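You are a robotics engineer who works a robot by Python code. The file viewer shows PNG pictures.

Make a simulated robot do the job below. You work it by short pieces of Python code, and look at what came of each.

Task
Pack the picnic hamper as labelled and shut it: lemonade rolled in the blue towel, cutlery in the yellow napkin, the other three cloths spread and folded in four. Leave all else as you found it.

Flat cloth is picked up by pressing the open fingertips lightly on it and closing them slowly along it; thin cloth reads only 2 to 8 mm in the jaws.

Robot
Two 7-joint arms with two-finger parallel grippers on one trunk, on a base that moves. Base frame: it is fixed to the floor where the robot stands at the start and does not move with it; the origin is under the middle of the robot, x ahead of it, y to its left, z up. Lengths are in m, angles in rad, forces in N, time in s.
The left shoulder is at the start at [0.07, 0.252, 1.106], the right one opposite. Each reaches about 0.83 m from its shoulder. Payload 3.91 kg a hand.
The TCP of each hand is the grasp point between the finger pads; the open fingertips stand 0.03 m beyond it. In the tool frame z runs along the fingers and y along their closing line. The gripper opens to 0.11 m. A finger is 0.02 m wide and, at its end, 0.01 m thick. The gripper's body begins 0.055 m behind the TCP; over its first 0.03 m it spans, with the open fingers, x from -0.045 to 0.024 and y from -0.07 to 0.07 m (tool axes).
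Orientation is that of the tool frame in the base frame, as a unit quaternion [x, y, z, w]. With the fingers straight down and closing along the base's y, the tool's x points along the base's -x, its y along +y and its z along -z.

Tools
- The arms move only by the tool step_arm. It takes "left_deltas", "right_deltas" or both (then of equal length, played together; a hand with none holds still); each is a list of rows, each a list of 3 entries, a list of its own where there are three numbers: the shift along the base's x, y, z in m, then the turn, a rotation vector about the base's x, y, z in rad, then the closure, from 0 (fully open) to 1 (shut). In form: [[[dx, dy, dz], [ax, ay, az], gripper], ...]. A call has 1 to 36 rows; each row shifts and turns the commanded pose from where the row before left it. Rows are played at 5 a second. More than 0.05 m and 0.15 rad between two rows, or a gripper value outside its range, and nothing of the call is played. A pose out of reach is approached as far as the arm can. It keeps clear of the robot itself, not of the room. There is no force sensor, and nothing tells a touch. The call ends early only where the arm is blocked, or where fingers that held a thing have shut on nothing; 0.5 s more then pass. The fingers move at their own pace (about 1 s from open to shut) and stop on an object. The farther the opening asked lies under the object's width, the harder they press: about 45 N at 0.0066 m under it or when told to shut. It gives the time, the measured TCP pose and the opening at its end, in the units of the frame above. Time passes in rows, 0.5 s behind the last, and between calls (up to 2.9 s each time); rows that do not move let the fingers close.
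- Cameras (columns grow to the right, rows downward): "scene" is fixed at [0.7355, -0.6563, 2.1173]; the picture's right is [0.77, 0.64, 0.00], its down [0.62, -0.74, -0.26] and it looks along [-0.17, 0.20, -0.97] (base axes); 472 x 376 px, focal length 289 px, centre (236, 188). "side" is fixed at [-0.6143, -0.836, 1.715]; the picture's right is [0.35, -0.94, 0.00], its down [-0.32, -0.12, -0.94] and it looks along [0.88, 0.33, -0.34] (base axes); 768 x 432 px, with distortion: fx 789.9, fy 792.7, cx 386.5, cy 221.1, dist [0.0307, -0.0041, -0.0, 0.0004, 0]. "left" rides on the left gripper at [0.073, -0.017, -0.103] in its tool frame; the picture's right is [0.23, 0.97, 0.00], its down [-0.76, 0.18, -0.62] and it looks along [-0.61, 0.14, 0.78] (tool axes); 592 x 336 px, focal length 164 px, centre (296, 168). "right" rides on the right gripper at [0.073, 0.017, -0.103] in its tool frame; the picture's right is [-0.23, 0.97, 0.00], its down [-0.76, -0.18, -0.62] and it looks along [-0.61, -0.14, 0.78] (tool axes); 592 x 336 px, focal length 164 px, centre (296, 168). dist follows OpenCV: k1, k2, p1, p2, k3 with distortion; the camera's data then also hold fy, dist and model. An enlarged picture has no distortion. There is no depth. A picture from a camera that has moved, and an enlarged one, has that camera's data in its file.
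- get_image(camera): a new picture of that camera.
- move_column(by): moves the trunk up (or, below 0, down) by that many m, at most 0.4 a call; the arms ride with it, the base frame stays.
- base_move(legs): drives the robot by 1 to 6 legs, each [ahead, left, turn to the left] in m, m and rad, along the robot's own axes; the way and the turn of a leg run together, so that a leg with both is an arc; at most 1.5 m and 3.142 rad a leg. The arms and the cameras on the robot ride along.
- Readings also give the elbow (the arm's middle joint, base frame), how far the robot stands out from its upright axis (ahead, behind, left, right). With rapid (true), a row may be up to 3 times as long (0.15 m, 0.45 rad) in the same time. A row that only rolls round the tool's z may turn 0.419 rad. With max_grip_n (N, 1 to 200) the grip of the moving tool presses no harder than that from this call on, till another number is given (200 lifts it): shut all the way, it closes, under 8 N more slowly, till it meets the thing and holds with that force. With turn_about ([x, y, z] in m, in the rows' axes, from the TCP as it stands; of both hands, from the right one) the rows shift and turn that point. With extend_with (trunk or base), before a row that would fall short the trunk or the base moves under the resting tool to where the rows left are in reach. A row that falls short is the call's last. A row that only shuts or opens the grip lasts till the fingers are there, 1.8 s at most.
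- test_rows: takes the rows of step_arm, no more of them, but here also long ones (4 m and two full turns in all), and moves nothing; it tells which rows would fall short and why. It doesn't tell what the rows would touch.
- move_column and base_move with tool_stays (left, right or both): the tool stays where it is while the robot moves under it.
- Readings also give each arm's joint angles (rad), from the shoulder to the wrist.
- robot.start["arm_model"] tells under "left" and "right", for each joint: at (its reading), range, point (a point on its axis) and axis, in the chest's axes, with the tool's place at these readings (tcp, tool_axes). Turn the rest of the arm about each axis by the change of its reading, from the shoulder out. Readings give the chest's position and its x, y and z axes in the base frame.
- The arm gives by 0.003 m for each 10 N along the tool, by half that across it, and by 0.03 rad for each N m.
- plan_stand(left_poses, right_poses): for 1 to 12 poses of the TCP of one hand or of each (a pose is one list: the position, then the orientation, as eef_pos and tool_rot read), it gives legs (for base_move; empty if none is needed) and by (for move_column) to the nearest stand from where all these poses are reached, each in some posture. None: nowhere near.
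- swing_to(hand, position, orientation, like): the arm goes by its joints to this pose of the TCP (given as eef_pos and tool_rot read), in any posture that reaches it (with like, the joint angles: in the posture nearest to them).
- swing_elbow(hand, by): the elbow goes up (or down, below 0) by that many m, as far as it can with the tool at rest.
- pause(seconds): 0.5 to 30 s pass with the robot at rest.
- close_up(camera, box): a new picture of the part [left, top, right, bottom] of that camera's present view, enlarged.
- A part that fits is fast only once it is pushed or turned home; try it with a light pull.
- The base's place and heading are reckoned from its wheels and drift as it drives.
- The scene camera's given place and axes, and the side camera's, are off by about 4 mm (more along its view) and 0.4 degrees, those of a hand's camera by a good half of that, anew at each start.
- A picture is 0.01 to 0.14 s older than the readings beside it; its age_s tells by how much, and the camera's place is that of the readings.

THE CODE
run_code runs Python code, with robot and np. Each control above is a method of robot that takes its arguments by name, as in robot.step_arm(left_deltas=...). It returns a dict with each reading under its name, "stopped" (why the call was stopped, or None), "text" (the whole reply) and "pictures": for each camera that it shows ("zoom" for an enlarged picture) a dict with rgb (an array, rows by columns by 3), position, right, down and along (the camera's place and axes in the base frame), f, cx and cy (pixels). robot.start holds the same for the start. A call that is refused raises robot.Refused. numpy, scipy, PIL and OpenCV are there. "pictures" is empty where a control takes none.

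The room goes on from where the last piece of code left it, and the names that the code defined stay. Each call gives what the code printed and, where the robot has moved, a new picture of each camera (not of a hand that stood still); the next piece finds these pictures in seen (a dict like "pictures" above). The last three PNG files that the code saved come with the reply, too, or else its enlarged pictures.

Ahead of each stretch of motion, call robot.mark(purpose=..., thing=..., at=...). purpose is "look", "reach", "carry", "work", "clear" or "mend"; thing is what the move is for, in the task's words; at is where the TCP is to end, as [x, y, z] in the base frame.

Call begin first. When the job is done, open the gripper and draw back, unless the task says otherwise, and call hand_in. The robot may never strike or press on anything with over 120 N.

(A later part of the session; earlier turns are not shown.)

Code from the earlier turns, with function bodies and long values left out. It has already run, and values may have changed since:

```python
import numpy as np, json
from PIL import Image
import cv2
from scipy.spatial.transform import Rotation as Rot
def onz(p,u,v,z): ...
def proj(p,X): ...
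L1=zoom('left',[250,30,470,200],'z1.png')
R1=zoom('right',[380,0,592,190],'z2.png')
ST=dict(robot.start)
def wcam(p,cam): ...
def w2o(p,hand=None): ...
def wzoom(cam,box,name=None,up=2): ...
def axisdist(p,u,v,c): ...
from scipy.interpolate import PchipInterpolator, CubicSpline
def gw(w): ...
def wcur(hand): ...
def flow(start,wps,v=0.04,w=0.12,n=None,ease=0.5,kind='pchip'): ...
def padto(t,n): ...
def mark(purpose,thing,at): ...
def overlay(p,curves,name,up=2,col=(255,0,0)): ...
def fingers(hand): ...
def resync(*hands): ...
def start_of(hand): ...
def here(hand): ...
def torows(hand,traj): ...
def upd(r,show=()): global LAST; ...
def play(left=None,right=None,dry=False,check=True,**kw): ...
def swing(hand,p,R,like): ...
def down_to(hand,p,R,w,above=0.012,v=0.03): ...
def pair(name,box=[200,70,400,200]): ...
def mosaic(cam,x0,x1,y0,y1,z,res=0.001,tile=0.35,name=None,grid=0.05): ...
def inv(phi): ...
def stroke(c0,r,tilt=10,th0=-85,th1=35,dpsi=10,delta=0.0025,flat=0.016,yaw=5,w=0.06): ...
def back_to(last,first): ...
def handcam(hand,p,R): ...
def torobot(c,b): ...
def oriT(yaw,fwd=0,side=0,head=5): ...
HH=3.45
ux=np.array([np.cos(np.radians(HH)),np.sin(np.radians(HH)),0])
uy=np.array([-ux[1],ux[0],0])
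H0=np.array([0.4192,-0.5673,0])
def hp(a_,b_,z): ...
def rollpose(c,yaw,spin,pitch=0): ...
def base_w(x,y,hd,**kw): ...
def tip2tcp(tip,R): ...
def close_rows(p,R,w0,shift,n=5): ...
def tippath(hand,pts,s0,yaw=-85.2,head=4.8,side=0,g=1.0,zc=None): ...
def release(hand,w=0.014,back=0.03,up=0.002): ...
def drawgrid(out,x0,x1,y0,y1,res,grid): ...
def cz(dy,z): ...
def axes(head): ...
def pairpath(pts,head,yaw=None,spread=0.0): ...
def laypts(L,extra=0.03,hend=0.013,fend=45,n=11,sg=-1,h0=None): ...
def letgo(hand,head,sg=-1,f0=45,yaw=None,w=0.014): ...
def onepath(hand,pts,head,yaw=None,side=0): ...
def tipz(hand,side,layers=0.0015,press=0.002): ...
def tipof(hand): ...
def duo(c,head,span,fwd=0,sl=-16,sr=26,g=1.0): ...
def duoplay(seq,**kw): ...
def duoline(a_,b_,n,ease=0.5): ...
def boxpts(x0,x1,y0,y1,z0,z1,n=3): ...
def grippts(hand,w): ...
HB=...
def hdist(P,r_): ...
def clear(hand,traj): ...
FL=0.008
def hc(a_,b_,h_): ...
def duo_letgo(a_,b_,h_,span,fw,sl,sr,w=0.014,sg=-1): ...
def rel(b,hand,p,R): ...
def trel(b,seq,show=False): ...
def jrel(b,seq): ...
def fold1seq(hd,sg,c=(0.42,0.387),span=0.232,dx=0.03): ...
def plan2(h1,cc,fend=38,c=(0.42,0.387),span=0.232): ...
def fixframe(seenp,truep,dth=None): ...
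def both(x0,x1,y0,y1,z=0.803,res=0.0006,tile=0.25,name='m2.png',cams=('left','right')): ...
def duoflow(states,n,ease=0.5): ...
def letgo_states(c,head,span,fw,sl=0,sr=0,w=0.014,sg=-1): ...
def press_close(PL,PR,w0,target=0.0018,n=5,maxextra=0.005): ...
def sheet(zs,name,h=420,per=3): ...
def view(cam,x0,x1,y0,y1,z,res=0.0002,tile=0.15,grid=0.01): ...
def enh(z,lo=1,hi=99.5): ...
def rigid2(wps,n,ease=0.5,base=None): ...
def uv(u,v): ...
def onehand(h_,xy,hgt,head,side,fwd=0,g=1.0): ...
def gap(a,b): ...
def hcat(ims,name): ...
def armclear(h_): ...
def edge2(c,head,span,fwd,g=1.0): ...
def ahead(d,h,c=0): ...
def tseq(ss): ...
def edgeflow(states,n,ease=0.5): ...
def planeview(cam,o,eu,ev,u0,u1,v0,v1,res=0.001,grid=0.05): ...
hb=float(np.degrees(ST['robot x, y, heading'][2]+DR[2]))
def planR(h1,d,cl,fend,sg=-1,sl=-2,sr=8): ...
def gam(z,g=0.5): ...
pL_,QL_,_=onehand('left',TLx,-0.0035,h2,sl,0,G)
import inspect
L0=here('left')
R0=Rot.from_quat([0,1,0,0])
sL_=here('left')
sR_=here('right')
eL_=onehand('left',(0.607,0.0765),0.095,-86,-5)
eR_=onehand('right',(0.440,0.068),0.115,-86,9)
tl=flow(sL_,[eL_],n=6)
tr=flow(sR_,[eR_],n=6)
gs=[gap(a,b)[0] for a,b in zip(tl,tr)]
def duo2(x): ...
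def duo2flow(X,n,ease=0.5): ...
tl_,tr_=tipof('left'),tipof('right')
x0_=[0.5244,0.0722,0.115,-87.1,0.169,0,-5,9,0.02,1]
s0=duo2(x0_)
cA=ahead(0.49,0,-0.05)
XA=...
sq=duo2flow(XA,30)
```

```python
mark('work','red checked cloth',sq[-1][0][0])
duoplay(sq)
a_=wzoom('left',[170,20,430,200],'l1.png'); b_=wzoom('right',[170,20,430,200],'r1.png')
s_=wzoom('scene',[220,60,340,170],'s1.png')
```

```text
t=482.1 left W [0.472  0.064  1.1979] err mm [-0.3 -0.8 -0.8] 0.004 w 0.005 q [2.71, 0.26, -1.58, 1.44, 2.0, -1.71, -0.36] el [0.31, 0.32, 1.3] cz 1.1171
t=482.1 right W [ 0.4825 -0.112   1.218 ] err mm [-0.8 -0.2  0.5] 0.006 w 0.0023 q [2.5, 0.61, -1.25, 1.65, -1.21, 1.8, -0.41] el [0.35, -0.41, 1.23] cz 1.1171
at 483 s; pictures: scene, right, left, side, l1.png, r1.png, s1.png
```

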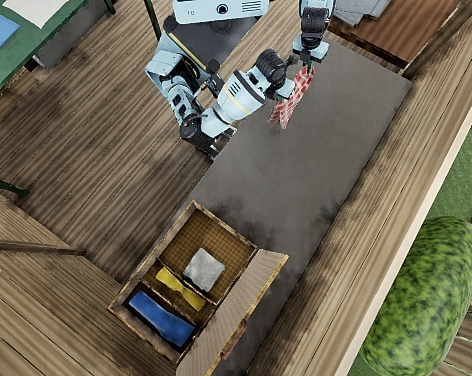

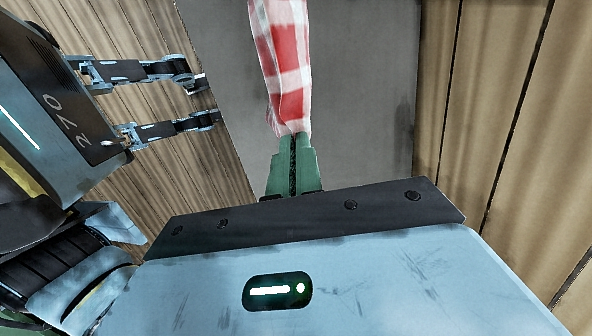

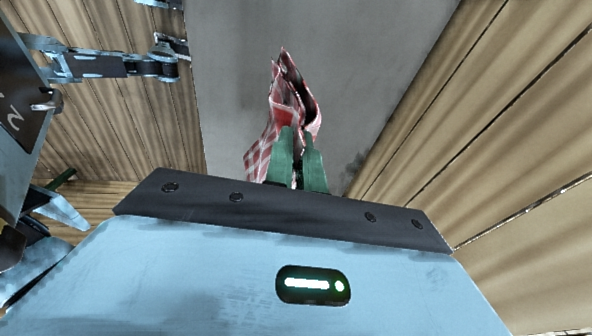

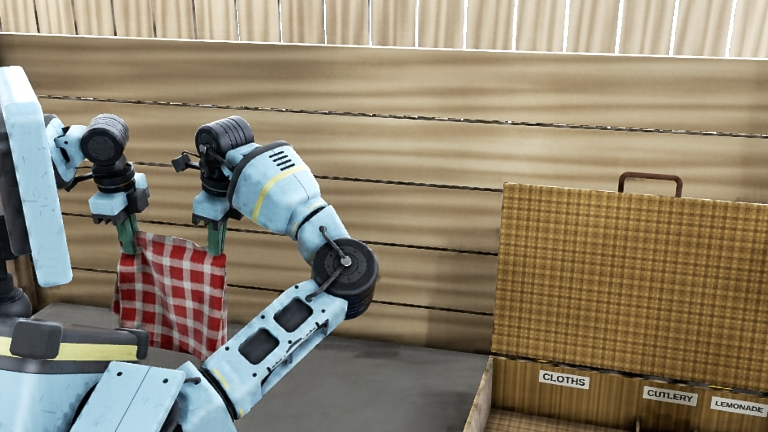

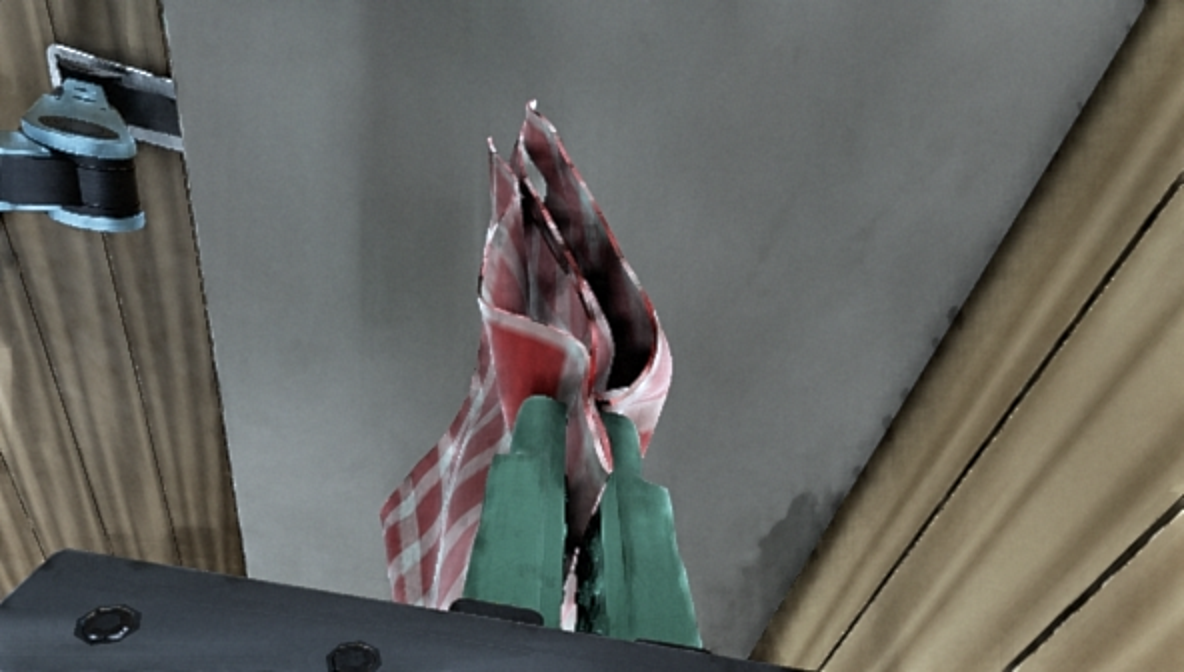

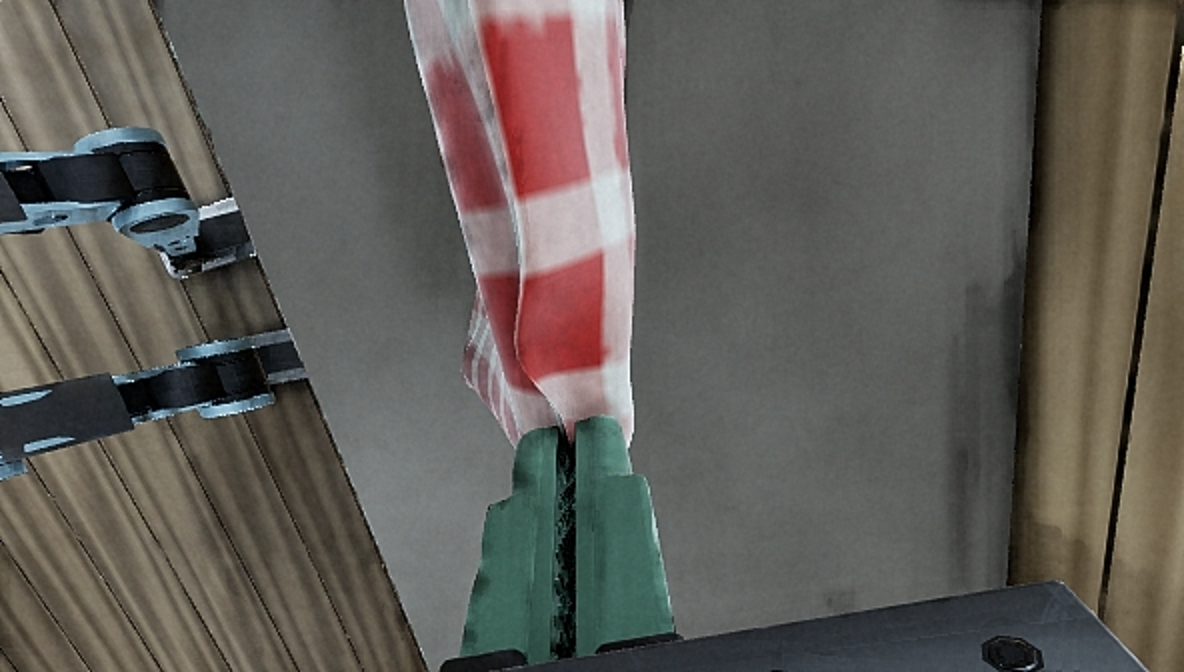

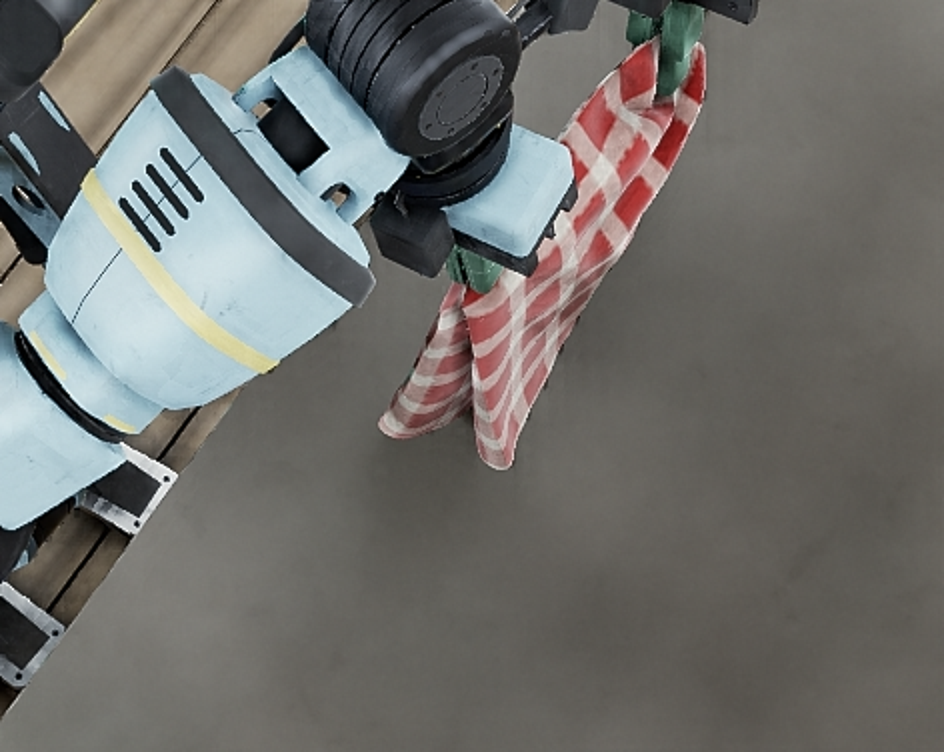

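```python
d_=wzoom('side',[90,200,270,380],'d1.png',2)
s_=wzoom('scene',[255,55,335,135],'s1.png',2)
print(d_['rgb'].shape,s_['rgb'].shape)
```

```text
(435, 768, 3) (376, 472, 3)
at 483 s; pictures: d1.png, s1.png
```

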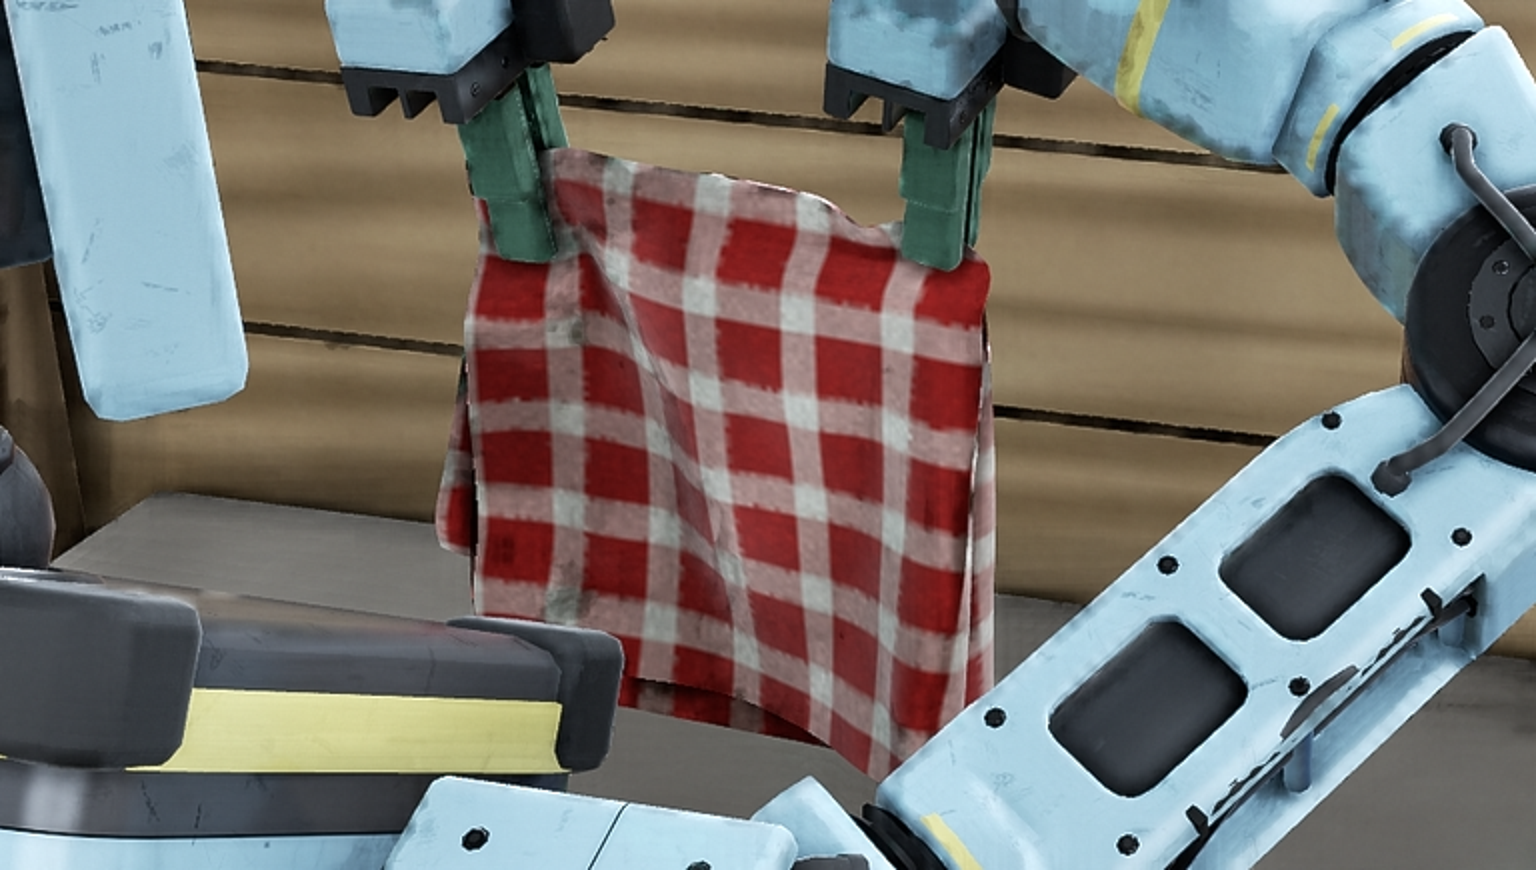

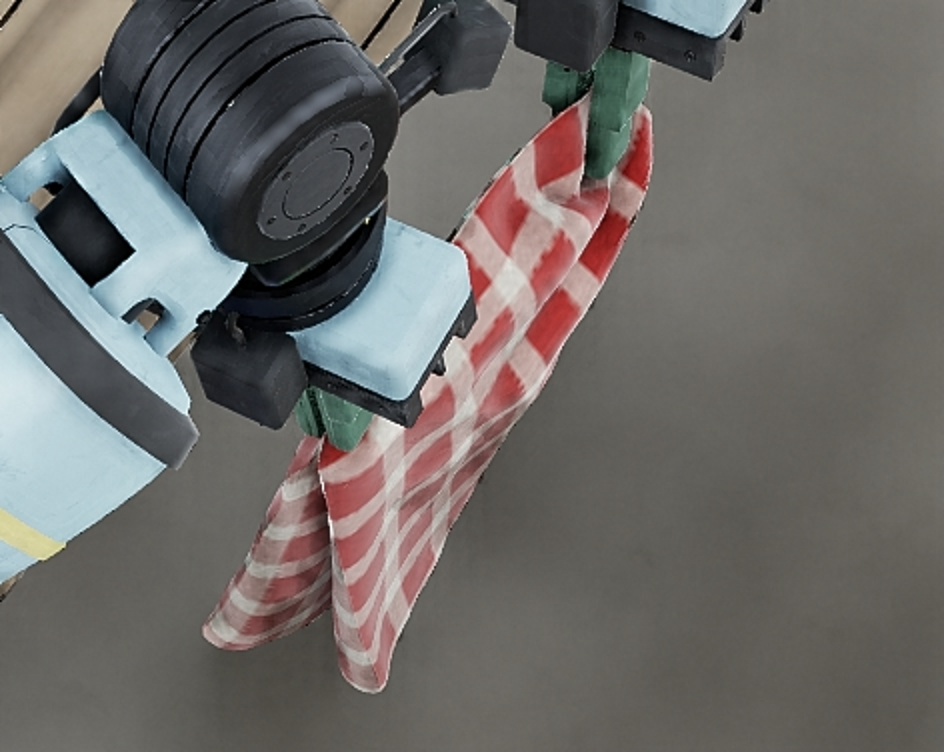

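```python
for nm,(u,v) in dict(near=(205,635),far=(372,690)).items():
    print(nm,[onz(s_,u/2,v/2,z).round(3) for z in (0.97,0.99)],[onz(s_,u,v,z).round(3) for z in (0.98,)])
print(tipof('left'),tipof('right')); print(s_['cx'],s_['f'])
print(HB,FL)
```

```text
near [array([ 0.448, -0.108,  0.97 ]), array([ 0.453, -0.118,  0.99 ])] [array([ 0.704, -0.295,  0.98 ])]
far [array([ 0.524, -0.081,  0.97 ]), array([ 0.528, -0.091,  0.99 ])] [array([ 0.843, -0.243,  0.98 ])]
[0.47751706 0.06463166 1.16924646] [ 0.48782876 -0.10474122  1.18879961]
-41.3 1359.6
[(0, 0.008, 0, 0.531, 0.8, 0.928, 'front'), (0.324, 0.332, 0, 0.531, 0.8, 0.928, 'back'), (0, 0.332, 0, 0.008, 0.8, 0.928, 'left'), (0, 0.332, 0.523, 0.531, 0.8, 0.928, 'right'), (0, 0.332, 0.285, 0.293, 0.8, 0.848, 'div1'), (0, 0.332, 0.39, 0.398, 0.8, 0.848, 'div2'), (0.02, 0.31, 0.42, 0.5, 0.8, 0.872, 'roll')] 0.008
at 483 s; pictures: none, as the robot has not moved
```

```python
mark('carry','red checked cloth',hp(0.15,0.165,1.21))
base_w(0.085,-0.615,0.05)
print(ST['left_gripper_width'],ST['right_gripper_width'],tipof('left'),tipof('right'))
o=both(0.38,0.80,-0.92,-0.48,z=0.928,cams=('left','right','scene'),res=0.0008)
```

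```text
base [0.0734, -0.5976, 0.028] out [0.54, 0.3, 0.38, 0.5] chest [0.1283, -0.5993, 1.1174] t 489.6
0.005 0.0023 [ 0.57187762 -0.53973154  1.16840548] [ 0.57606599 -0.70894114  1.18889962]
at 490 s; pictures: scene, right, left, side, m2.png
```

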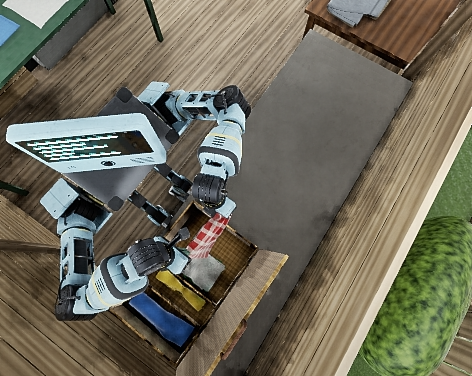

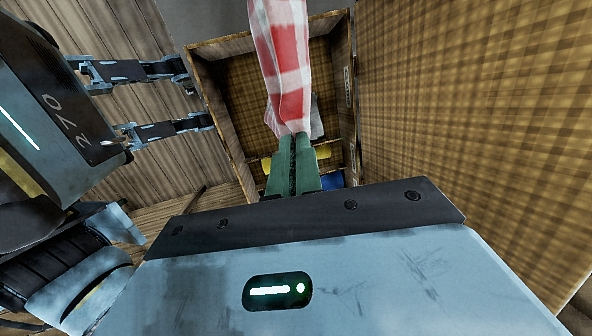

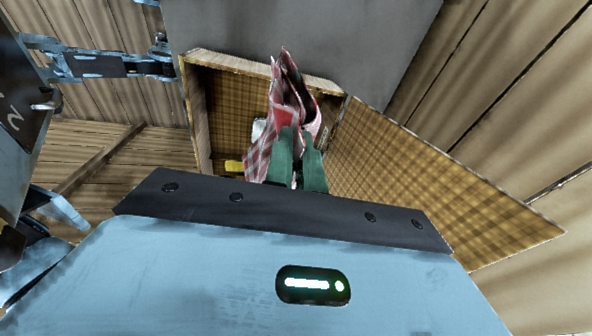

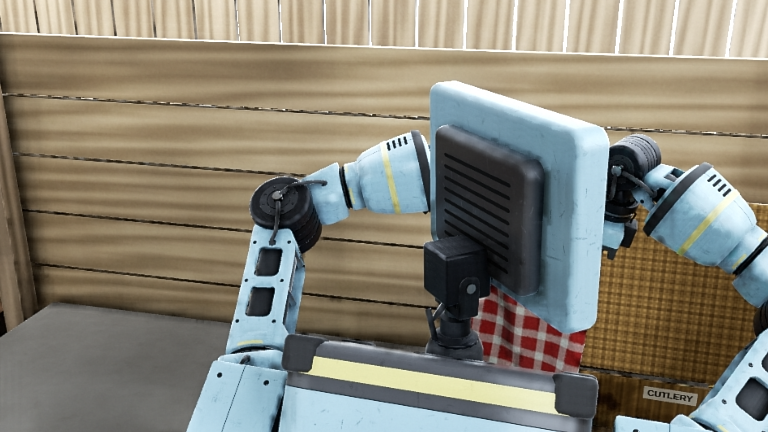

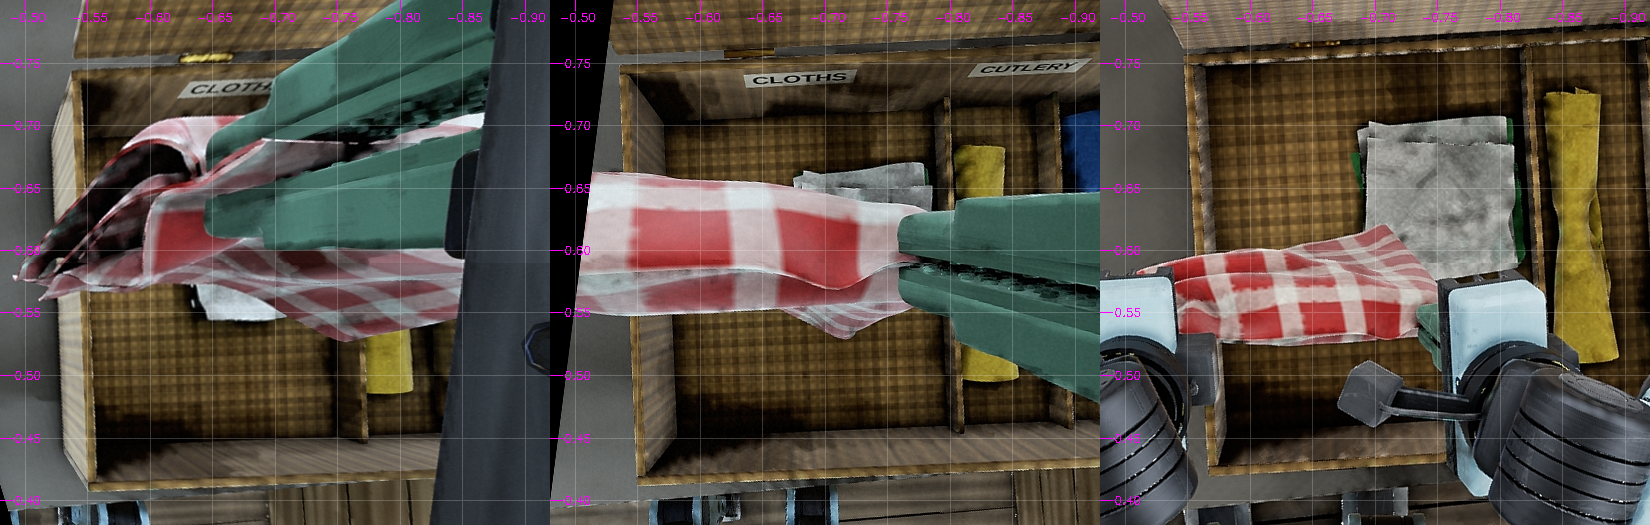

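```python
fixframe([(0.7456,-0.536),(0.410,-0.5508)],[(0.753,-0.548),(0.420,-0.568)])
def ab(P): 
    P=np.array(P,float); return np.array([(P-H0)@ux,-(P-H0)@uy,P[2]-0.802-FL])
tl_,tr_=tipof('left'),tipof('right'); print(ab(tl_),ab(tr_)); 
hd0=np.degrees(np.arctan2(*(tl_-tr_)[[1,0]]))-90; print(hd0,HH)
def st(a,h,fw,b=0.168,sl=-1,sr=13,dl=0.02,g=1,sp=0.170,hd=HH): return hc(a,b,h)+[hd,sp,fw,sl,sr,dl,g]
xs=np.array(XA[-1],float); 
# fit the present state
from scipy.optimize import least_squares
def res_(v):
    x=xs.copy(); x[[0,1,2,3]]=v; a,b=duo2(x); return np.r_[a[0]-here('left')[0],b[0]-here('right')[0]]
r_=least_squares(res_,xs[:4]); xs[:4]=r_.x; print(xs,r_.fun.round(4))
XB=[xs,st(0.225,0.345,14),st(0.255,0.285,19),st(0.305,0.24,22)]
XC=[XB[-1],st(0.29,0.222,21),st(0.25,0.205,18),st(0.195,0.175,15),st(0.14,0.13,12),st(0.095,0.085,8),st(0.075,0.062,6)]
for X,n in((XB,14),(XC,22)):
    sq=duo2flow(X,n); print(clear('left',[s[0] for s in sq]),clear('right',[s[1] for s in sq]),min(gap(a,b)[0] for a,b in sq))
sqB=duo2flow(XB,14); sqC=duo2flow(XC,22)
print(tseq(sqB+sqC))
for x in XC:
    a,b=duo2(np.array(x)); print(ab(a[0]+a[1].apply([0,0,0.03])).round(3),ab(b[0]+b[1].apply([0,0,0.03])).round(3),clear('left',[a]),clear('right',[b]))
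```

```text
dth 0.0159 DR [ 0.014  -0.0202  0.0372  0.0734 -0.5976]
[ 0.16180892 -0.00313302  0.35840548] [0.15848512 0.16616865 0.37889962]
2.325289208346547 3.45
[ 0.58223319 -0.63901218  0.38460887  3.49533509  0.17       10.
 -1.         13.          0.02        1.        ] [-0.      0.      0.0004  0.     -0.     -0.0004]
((0.035, 'lid'), 13) ((0.039, 'lid'), 13) 0.034
((0.003, 'front'), 21) ((0.011, 'front'), 21) 0.034
every row is in reach
[0.312 0.083 0.223] [0.305 0.253 0.242] ((0.035, 'lid'), 0) ((0.039, 'lid'), 0)
[0.297 0.083 0.205] [0.29  0.253 0.224] ((0.044, 'lid'), 0) ((0.049, 'lid'), 0)
[0.256 0.083 0.188] [0.25  0.253 0.207] ((0.075, 'lid'), 0) ((0.079, 'lid'), 0)
[0.2   0.083 0.158] [0.195 0.253 0.177] ((0.092, 'left'), 0) ((0.122, 'lid'), 0)
[0.144 0.083 0.112] [0.14  0.253 0.132] ((0.068, 'left'), 0) ((0.088, 'front'), 0)
[0.098 0.083 0.067] [0.095 0.253 0.087] ((0.027, 'front'), 0) ((0.034, 'front'), 0)
[0.077 0.083 0.044] [0.075 0.253 0.064] ((0.003, 'front'), 0) ((0.011, 'front'), 0)
at 490 s; pictures: scene, side
```

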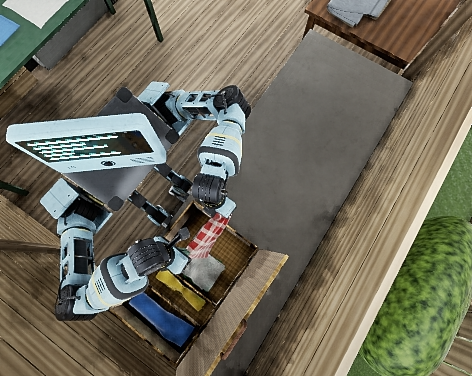

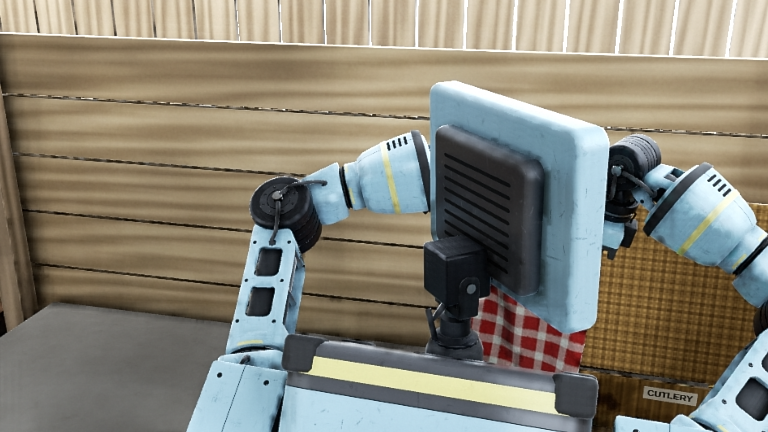

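```python
resync()
XC1=[XB[-1],st(0.29,0.220,21),st(0.25,0.203,18),st(0.195,0.178,15)]
sqC=duo2flow(XC1,10)
mark('carry','red checked cloth',hp(0.09,0.083,0.89))
duoplay(sqB+sqC)
print(armclear('left'),armclear('right'))
a_=wzoom('left',[170,20,430,200],'l1.png'); b_=wzoom('right',[170,20,430,200],'r1.png')
s_=wzoom('scene',[150,200,280,320],'s1.png')
```

```text
t=495.5 left W [ 0.6159 -0.6379  0.9988] err mm [-0.4  0.5 -0.8] 0.003 w 0.005 q [2.45, 0.07, -1.79, 1.51, 1.69, -1.34, -0.16] el [0.45, -0.35, 1.22] cz 1.1174
t=495.5 right W [ 0.6228 -0.8143  1.0189] err mm [0.9 1.  0.9] 0.004 w 0.0023 q [2.13, 0.96, -1.37, 1.97, -1.55, 1.46, -0.58] el [0.37, -1.1, 1.12] cz 1.1174
((0.172, 'lid'), array([ 0.457, -0.351,  1.221]), array([ 0.566, -0.638,  1.183])) ((0.134, 'right'), array([ 0.406, -1.11 ,  1.124]), array([ 0.572, -0.86 ,  1.192]))
at 496 s; pictures: scene, right, left, side, l1.png, r1.png, s1.png
```

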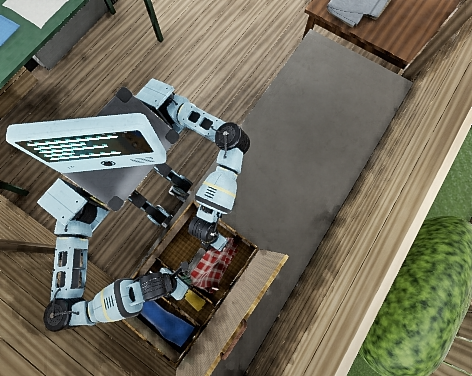

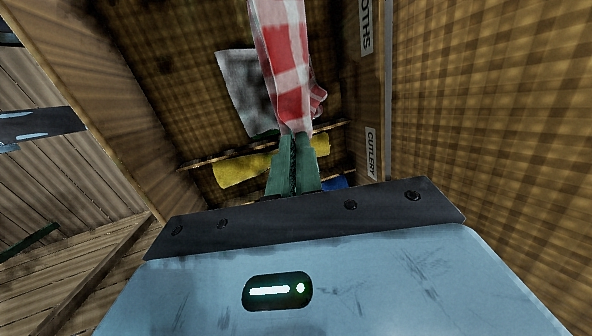

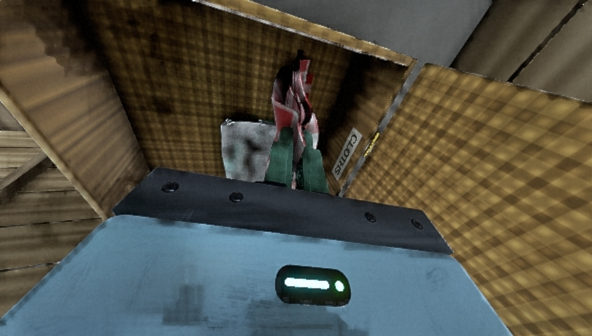

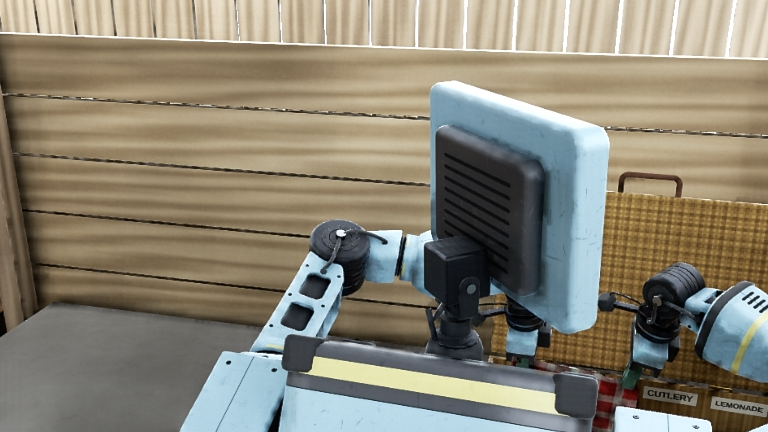

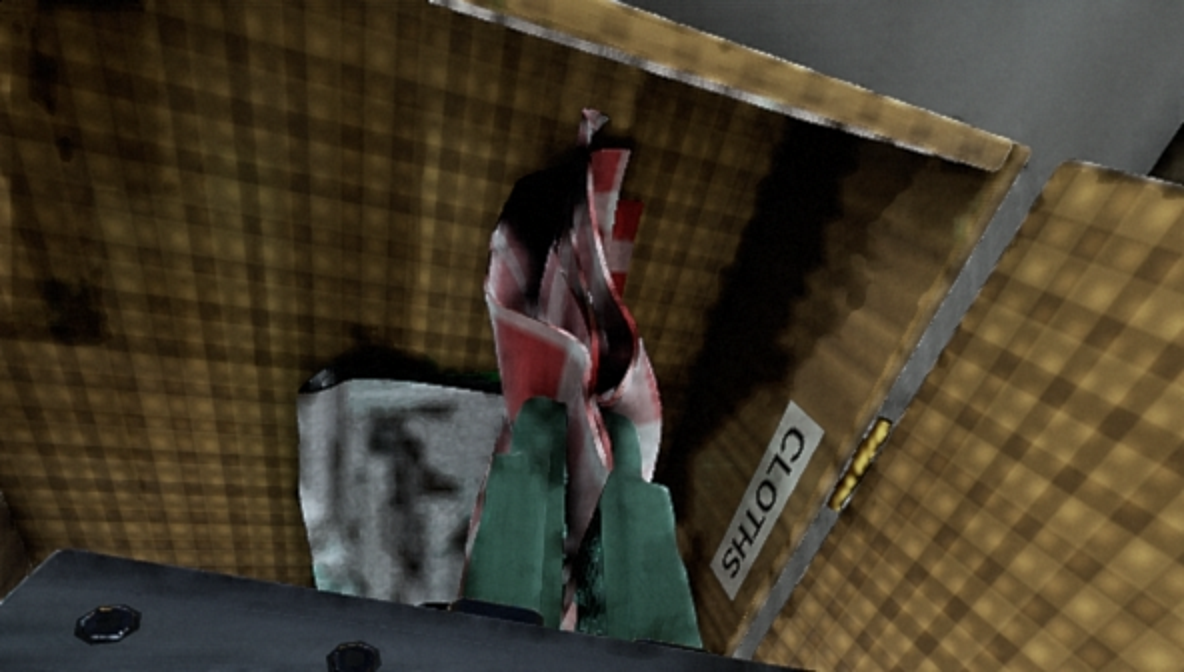

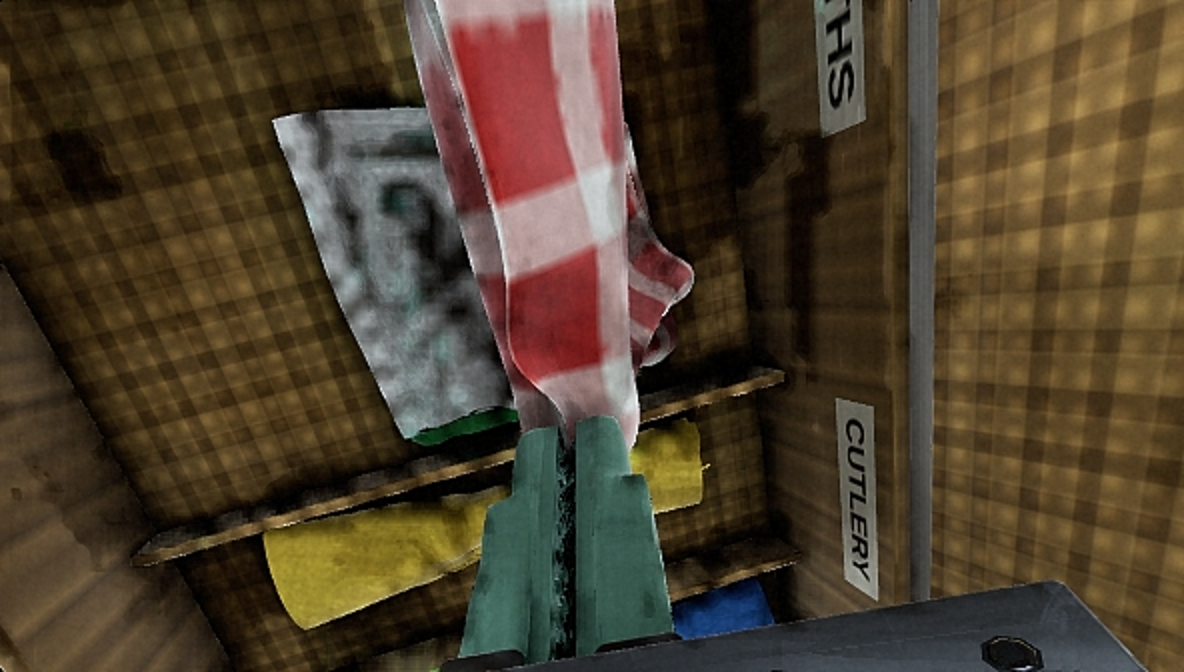

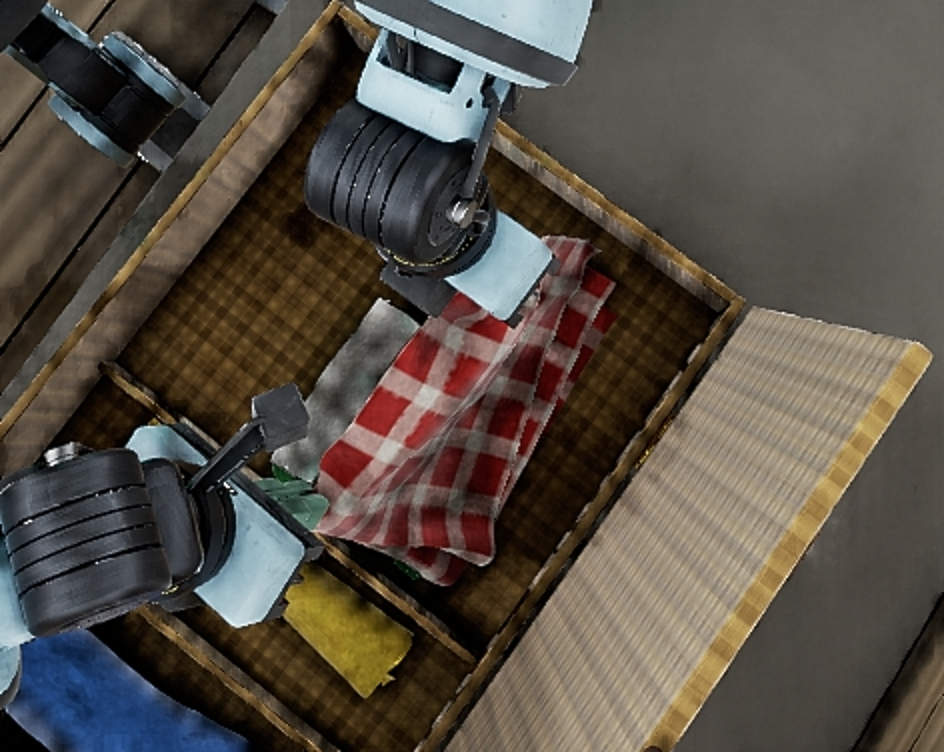

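```python
def hview(cam,h=0.0,a0=-0.02,a1=0.35,b0=-0.02,b1=0.32,res=0.0006,name=None,box=None):
    "view on a plane h over the hamper's floor, in hamper axes (a up, b right)"
    A,B=np.meshgrid(np.arange(a1,a0,-res),np.arange(b0,b1,res),indexing='ij')
    P=H0+A[...,None]*ux-B[...,None]*uy; P[...,2]=0.802+FL+h
    pic=wcam(robot.get_image(camera=cam)['pictures'][cam],cam)
    uv=proj(pic,P[::20,::20].reshape(-1,3)); Hh,Ww=pic['rgb'].shape[:2]
    bx=box or [int(max(0,uv[:,0].min()-3)),int(max(0,uv[:,1].min()-3)),int(min(Ww,uv[:,0].max()+3)),int(min(Hh,uv[:,1].max()+3))]
    z=wzoom(cam,bx); uv=proj(z,P.reshape(-1,3)).reshape(*A.shape,2).astype(np.float32)
    im=cv2.remap(z['rgb'],uv[...,0],uv[...,1],cv2.INTER_CUBIC).copy()
    for a in np.arange(0,a1,0.05):
        r=int((a1-a)/res); cv2.line(im,(0,r),(14,r),(255,0,255),1); cv2.putText(im,'%.2f'%a,(16,r+4),0,0.35,(255,0,255))
        for b in np.arange(0,b1,0.05): cv2.circle(im,(int((b-b0)/res),r),1,(0,255,255),-1)
    for b in np.arange(0,b1,0.05):
        c=int((b-b0)/res); cv2.putText(im,'%.2f'%b,(c-12,12),0,0.35,(255,0,255))
    if name: Image.fromarray(im).save(name)
    return im
print(H0,ux,uy)
Image.fromarray(np.hstack([gam(hview(c,0.01)) if False else hview(c,0.01) for c in ('scene','left','right')])).save('h1.png')
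```

```text
[ 0.4192 -0.5673  0.    ] [0.99818769 0.06017748 0.        ] [-0.06017748  0.99818769  0.        ]
at 496 s; pictures: h1.png
```

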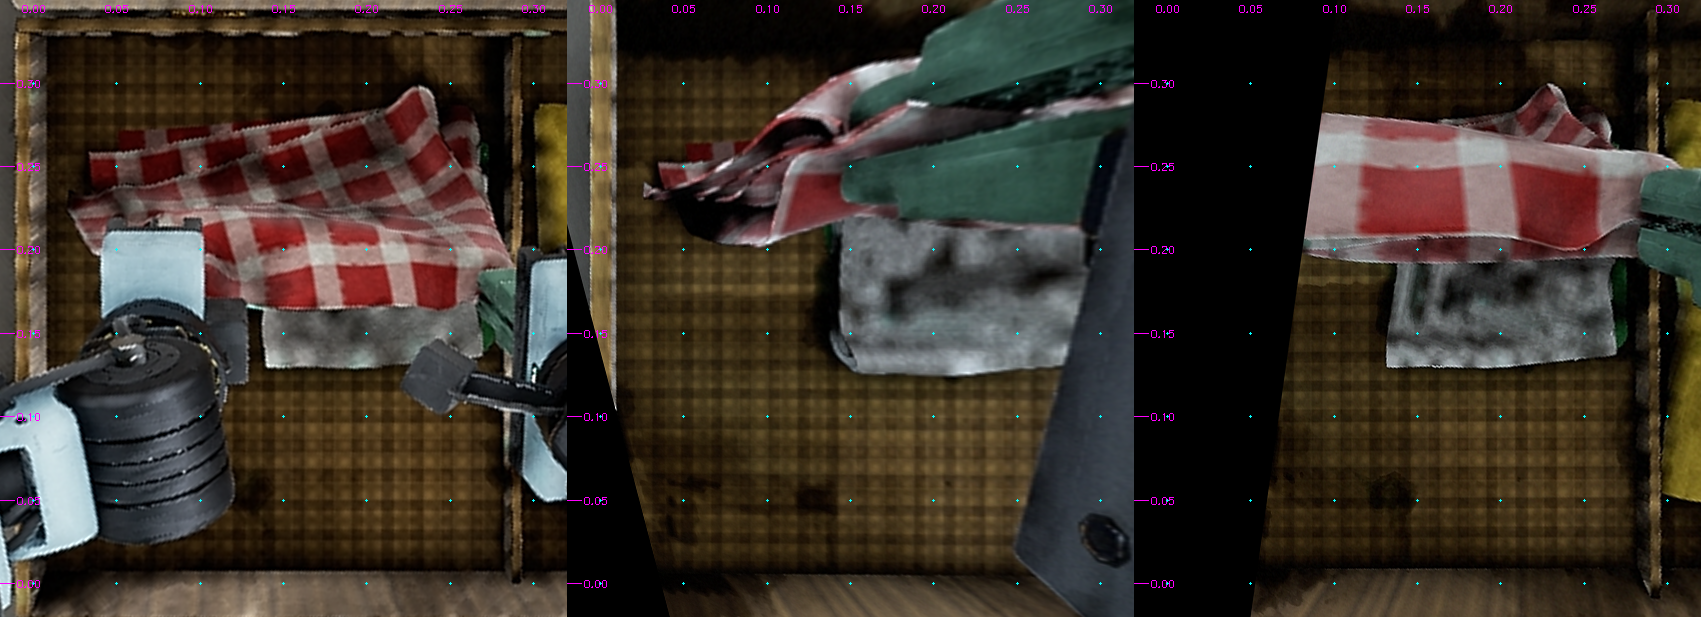

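```python
XD=[XC1[-1],st(0.162,0.142,13),st(0.128,0.105,9),st(0.100,0.078,4),st(0.082,0.066,1)]
sqD=duo2flow(XD,12)
print(clear('left',[s[0] for s in sqD]),clear('right',[s[1] for s in sqD]),min(gap(a,b)[0] for a,b in sqD))
for s in sqD[-4:]: print(clear('left',[s[0]]),clear('right',[s[1]]))
print(tseq(sqD))
```

```text
((0.015, 'front'), 11) ((0.022, 'front'), 11) 0.034
((0.041, 'front'), 0) ((0.047, 'front'), 0)
((0.031, 'front'), 0) ((0.037, 'front'), 0)
((0.022, 'front'), 0) ((0.029, 'front'), 0)
((0.015, 'front'), 0) ((0.022, 'front'), 0)
every row is in reach
at 496 s; pictures: scene, side
```

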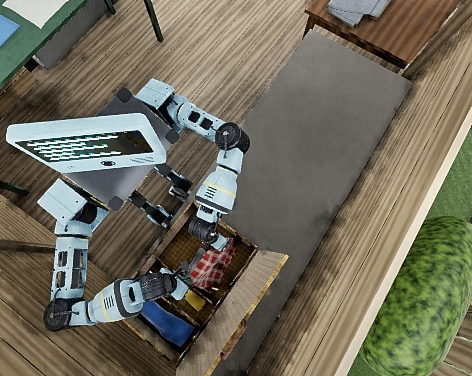

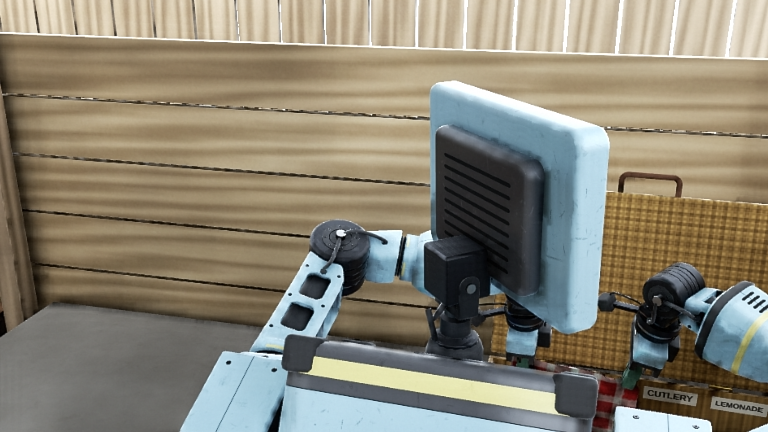

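```python
duoplay(sqD)
print(armclear('left'),armclear('right'))
Image.fromarray(np.hstack([hview(c,0.01) for c in ('scene','left','right')])).save('h2.png')
a_=wzoom('left',[150,20,550,260],'l1.png'); b_=wzoom('right',[150,0,550,240],'r1.png')
```

```text
t=498.4 left W [ 0.5058 -0.6444  0.8882] err mm [-0.   0.7  0.3] 0.005 w 0.005 q [2.3, 0.07, -1.87, 1.76, 1.72, -1.24, 0.06] el [0.47, -0.34, 1.17] cz 1.1163
t=498.4 right W [ 0.5167 -0.8209  0.9073] err mm [0.5 0.8 0.3] 0.003 w 0.0023 q [1.94, 1.1, -1.48, 2.24, -1.56, 1.38, -0.44] el [0.34, -1.13, 1.08] cz 1.1163
((0.098, 'left'), array([ 0.471, -0.349,  1.17 ]), array([ 0.501, -0.642,  1.079])) ((0.09, 'front'), array([ 0.371, -1.139,  1.084]), array([ 0.511, -0.864,  1.088]))
at 499 s; pictures: scene, right, left, side, h2.png, l1.png, r1.png
```

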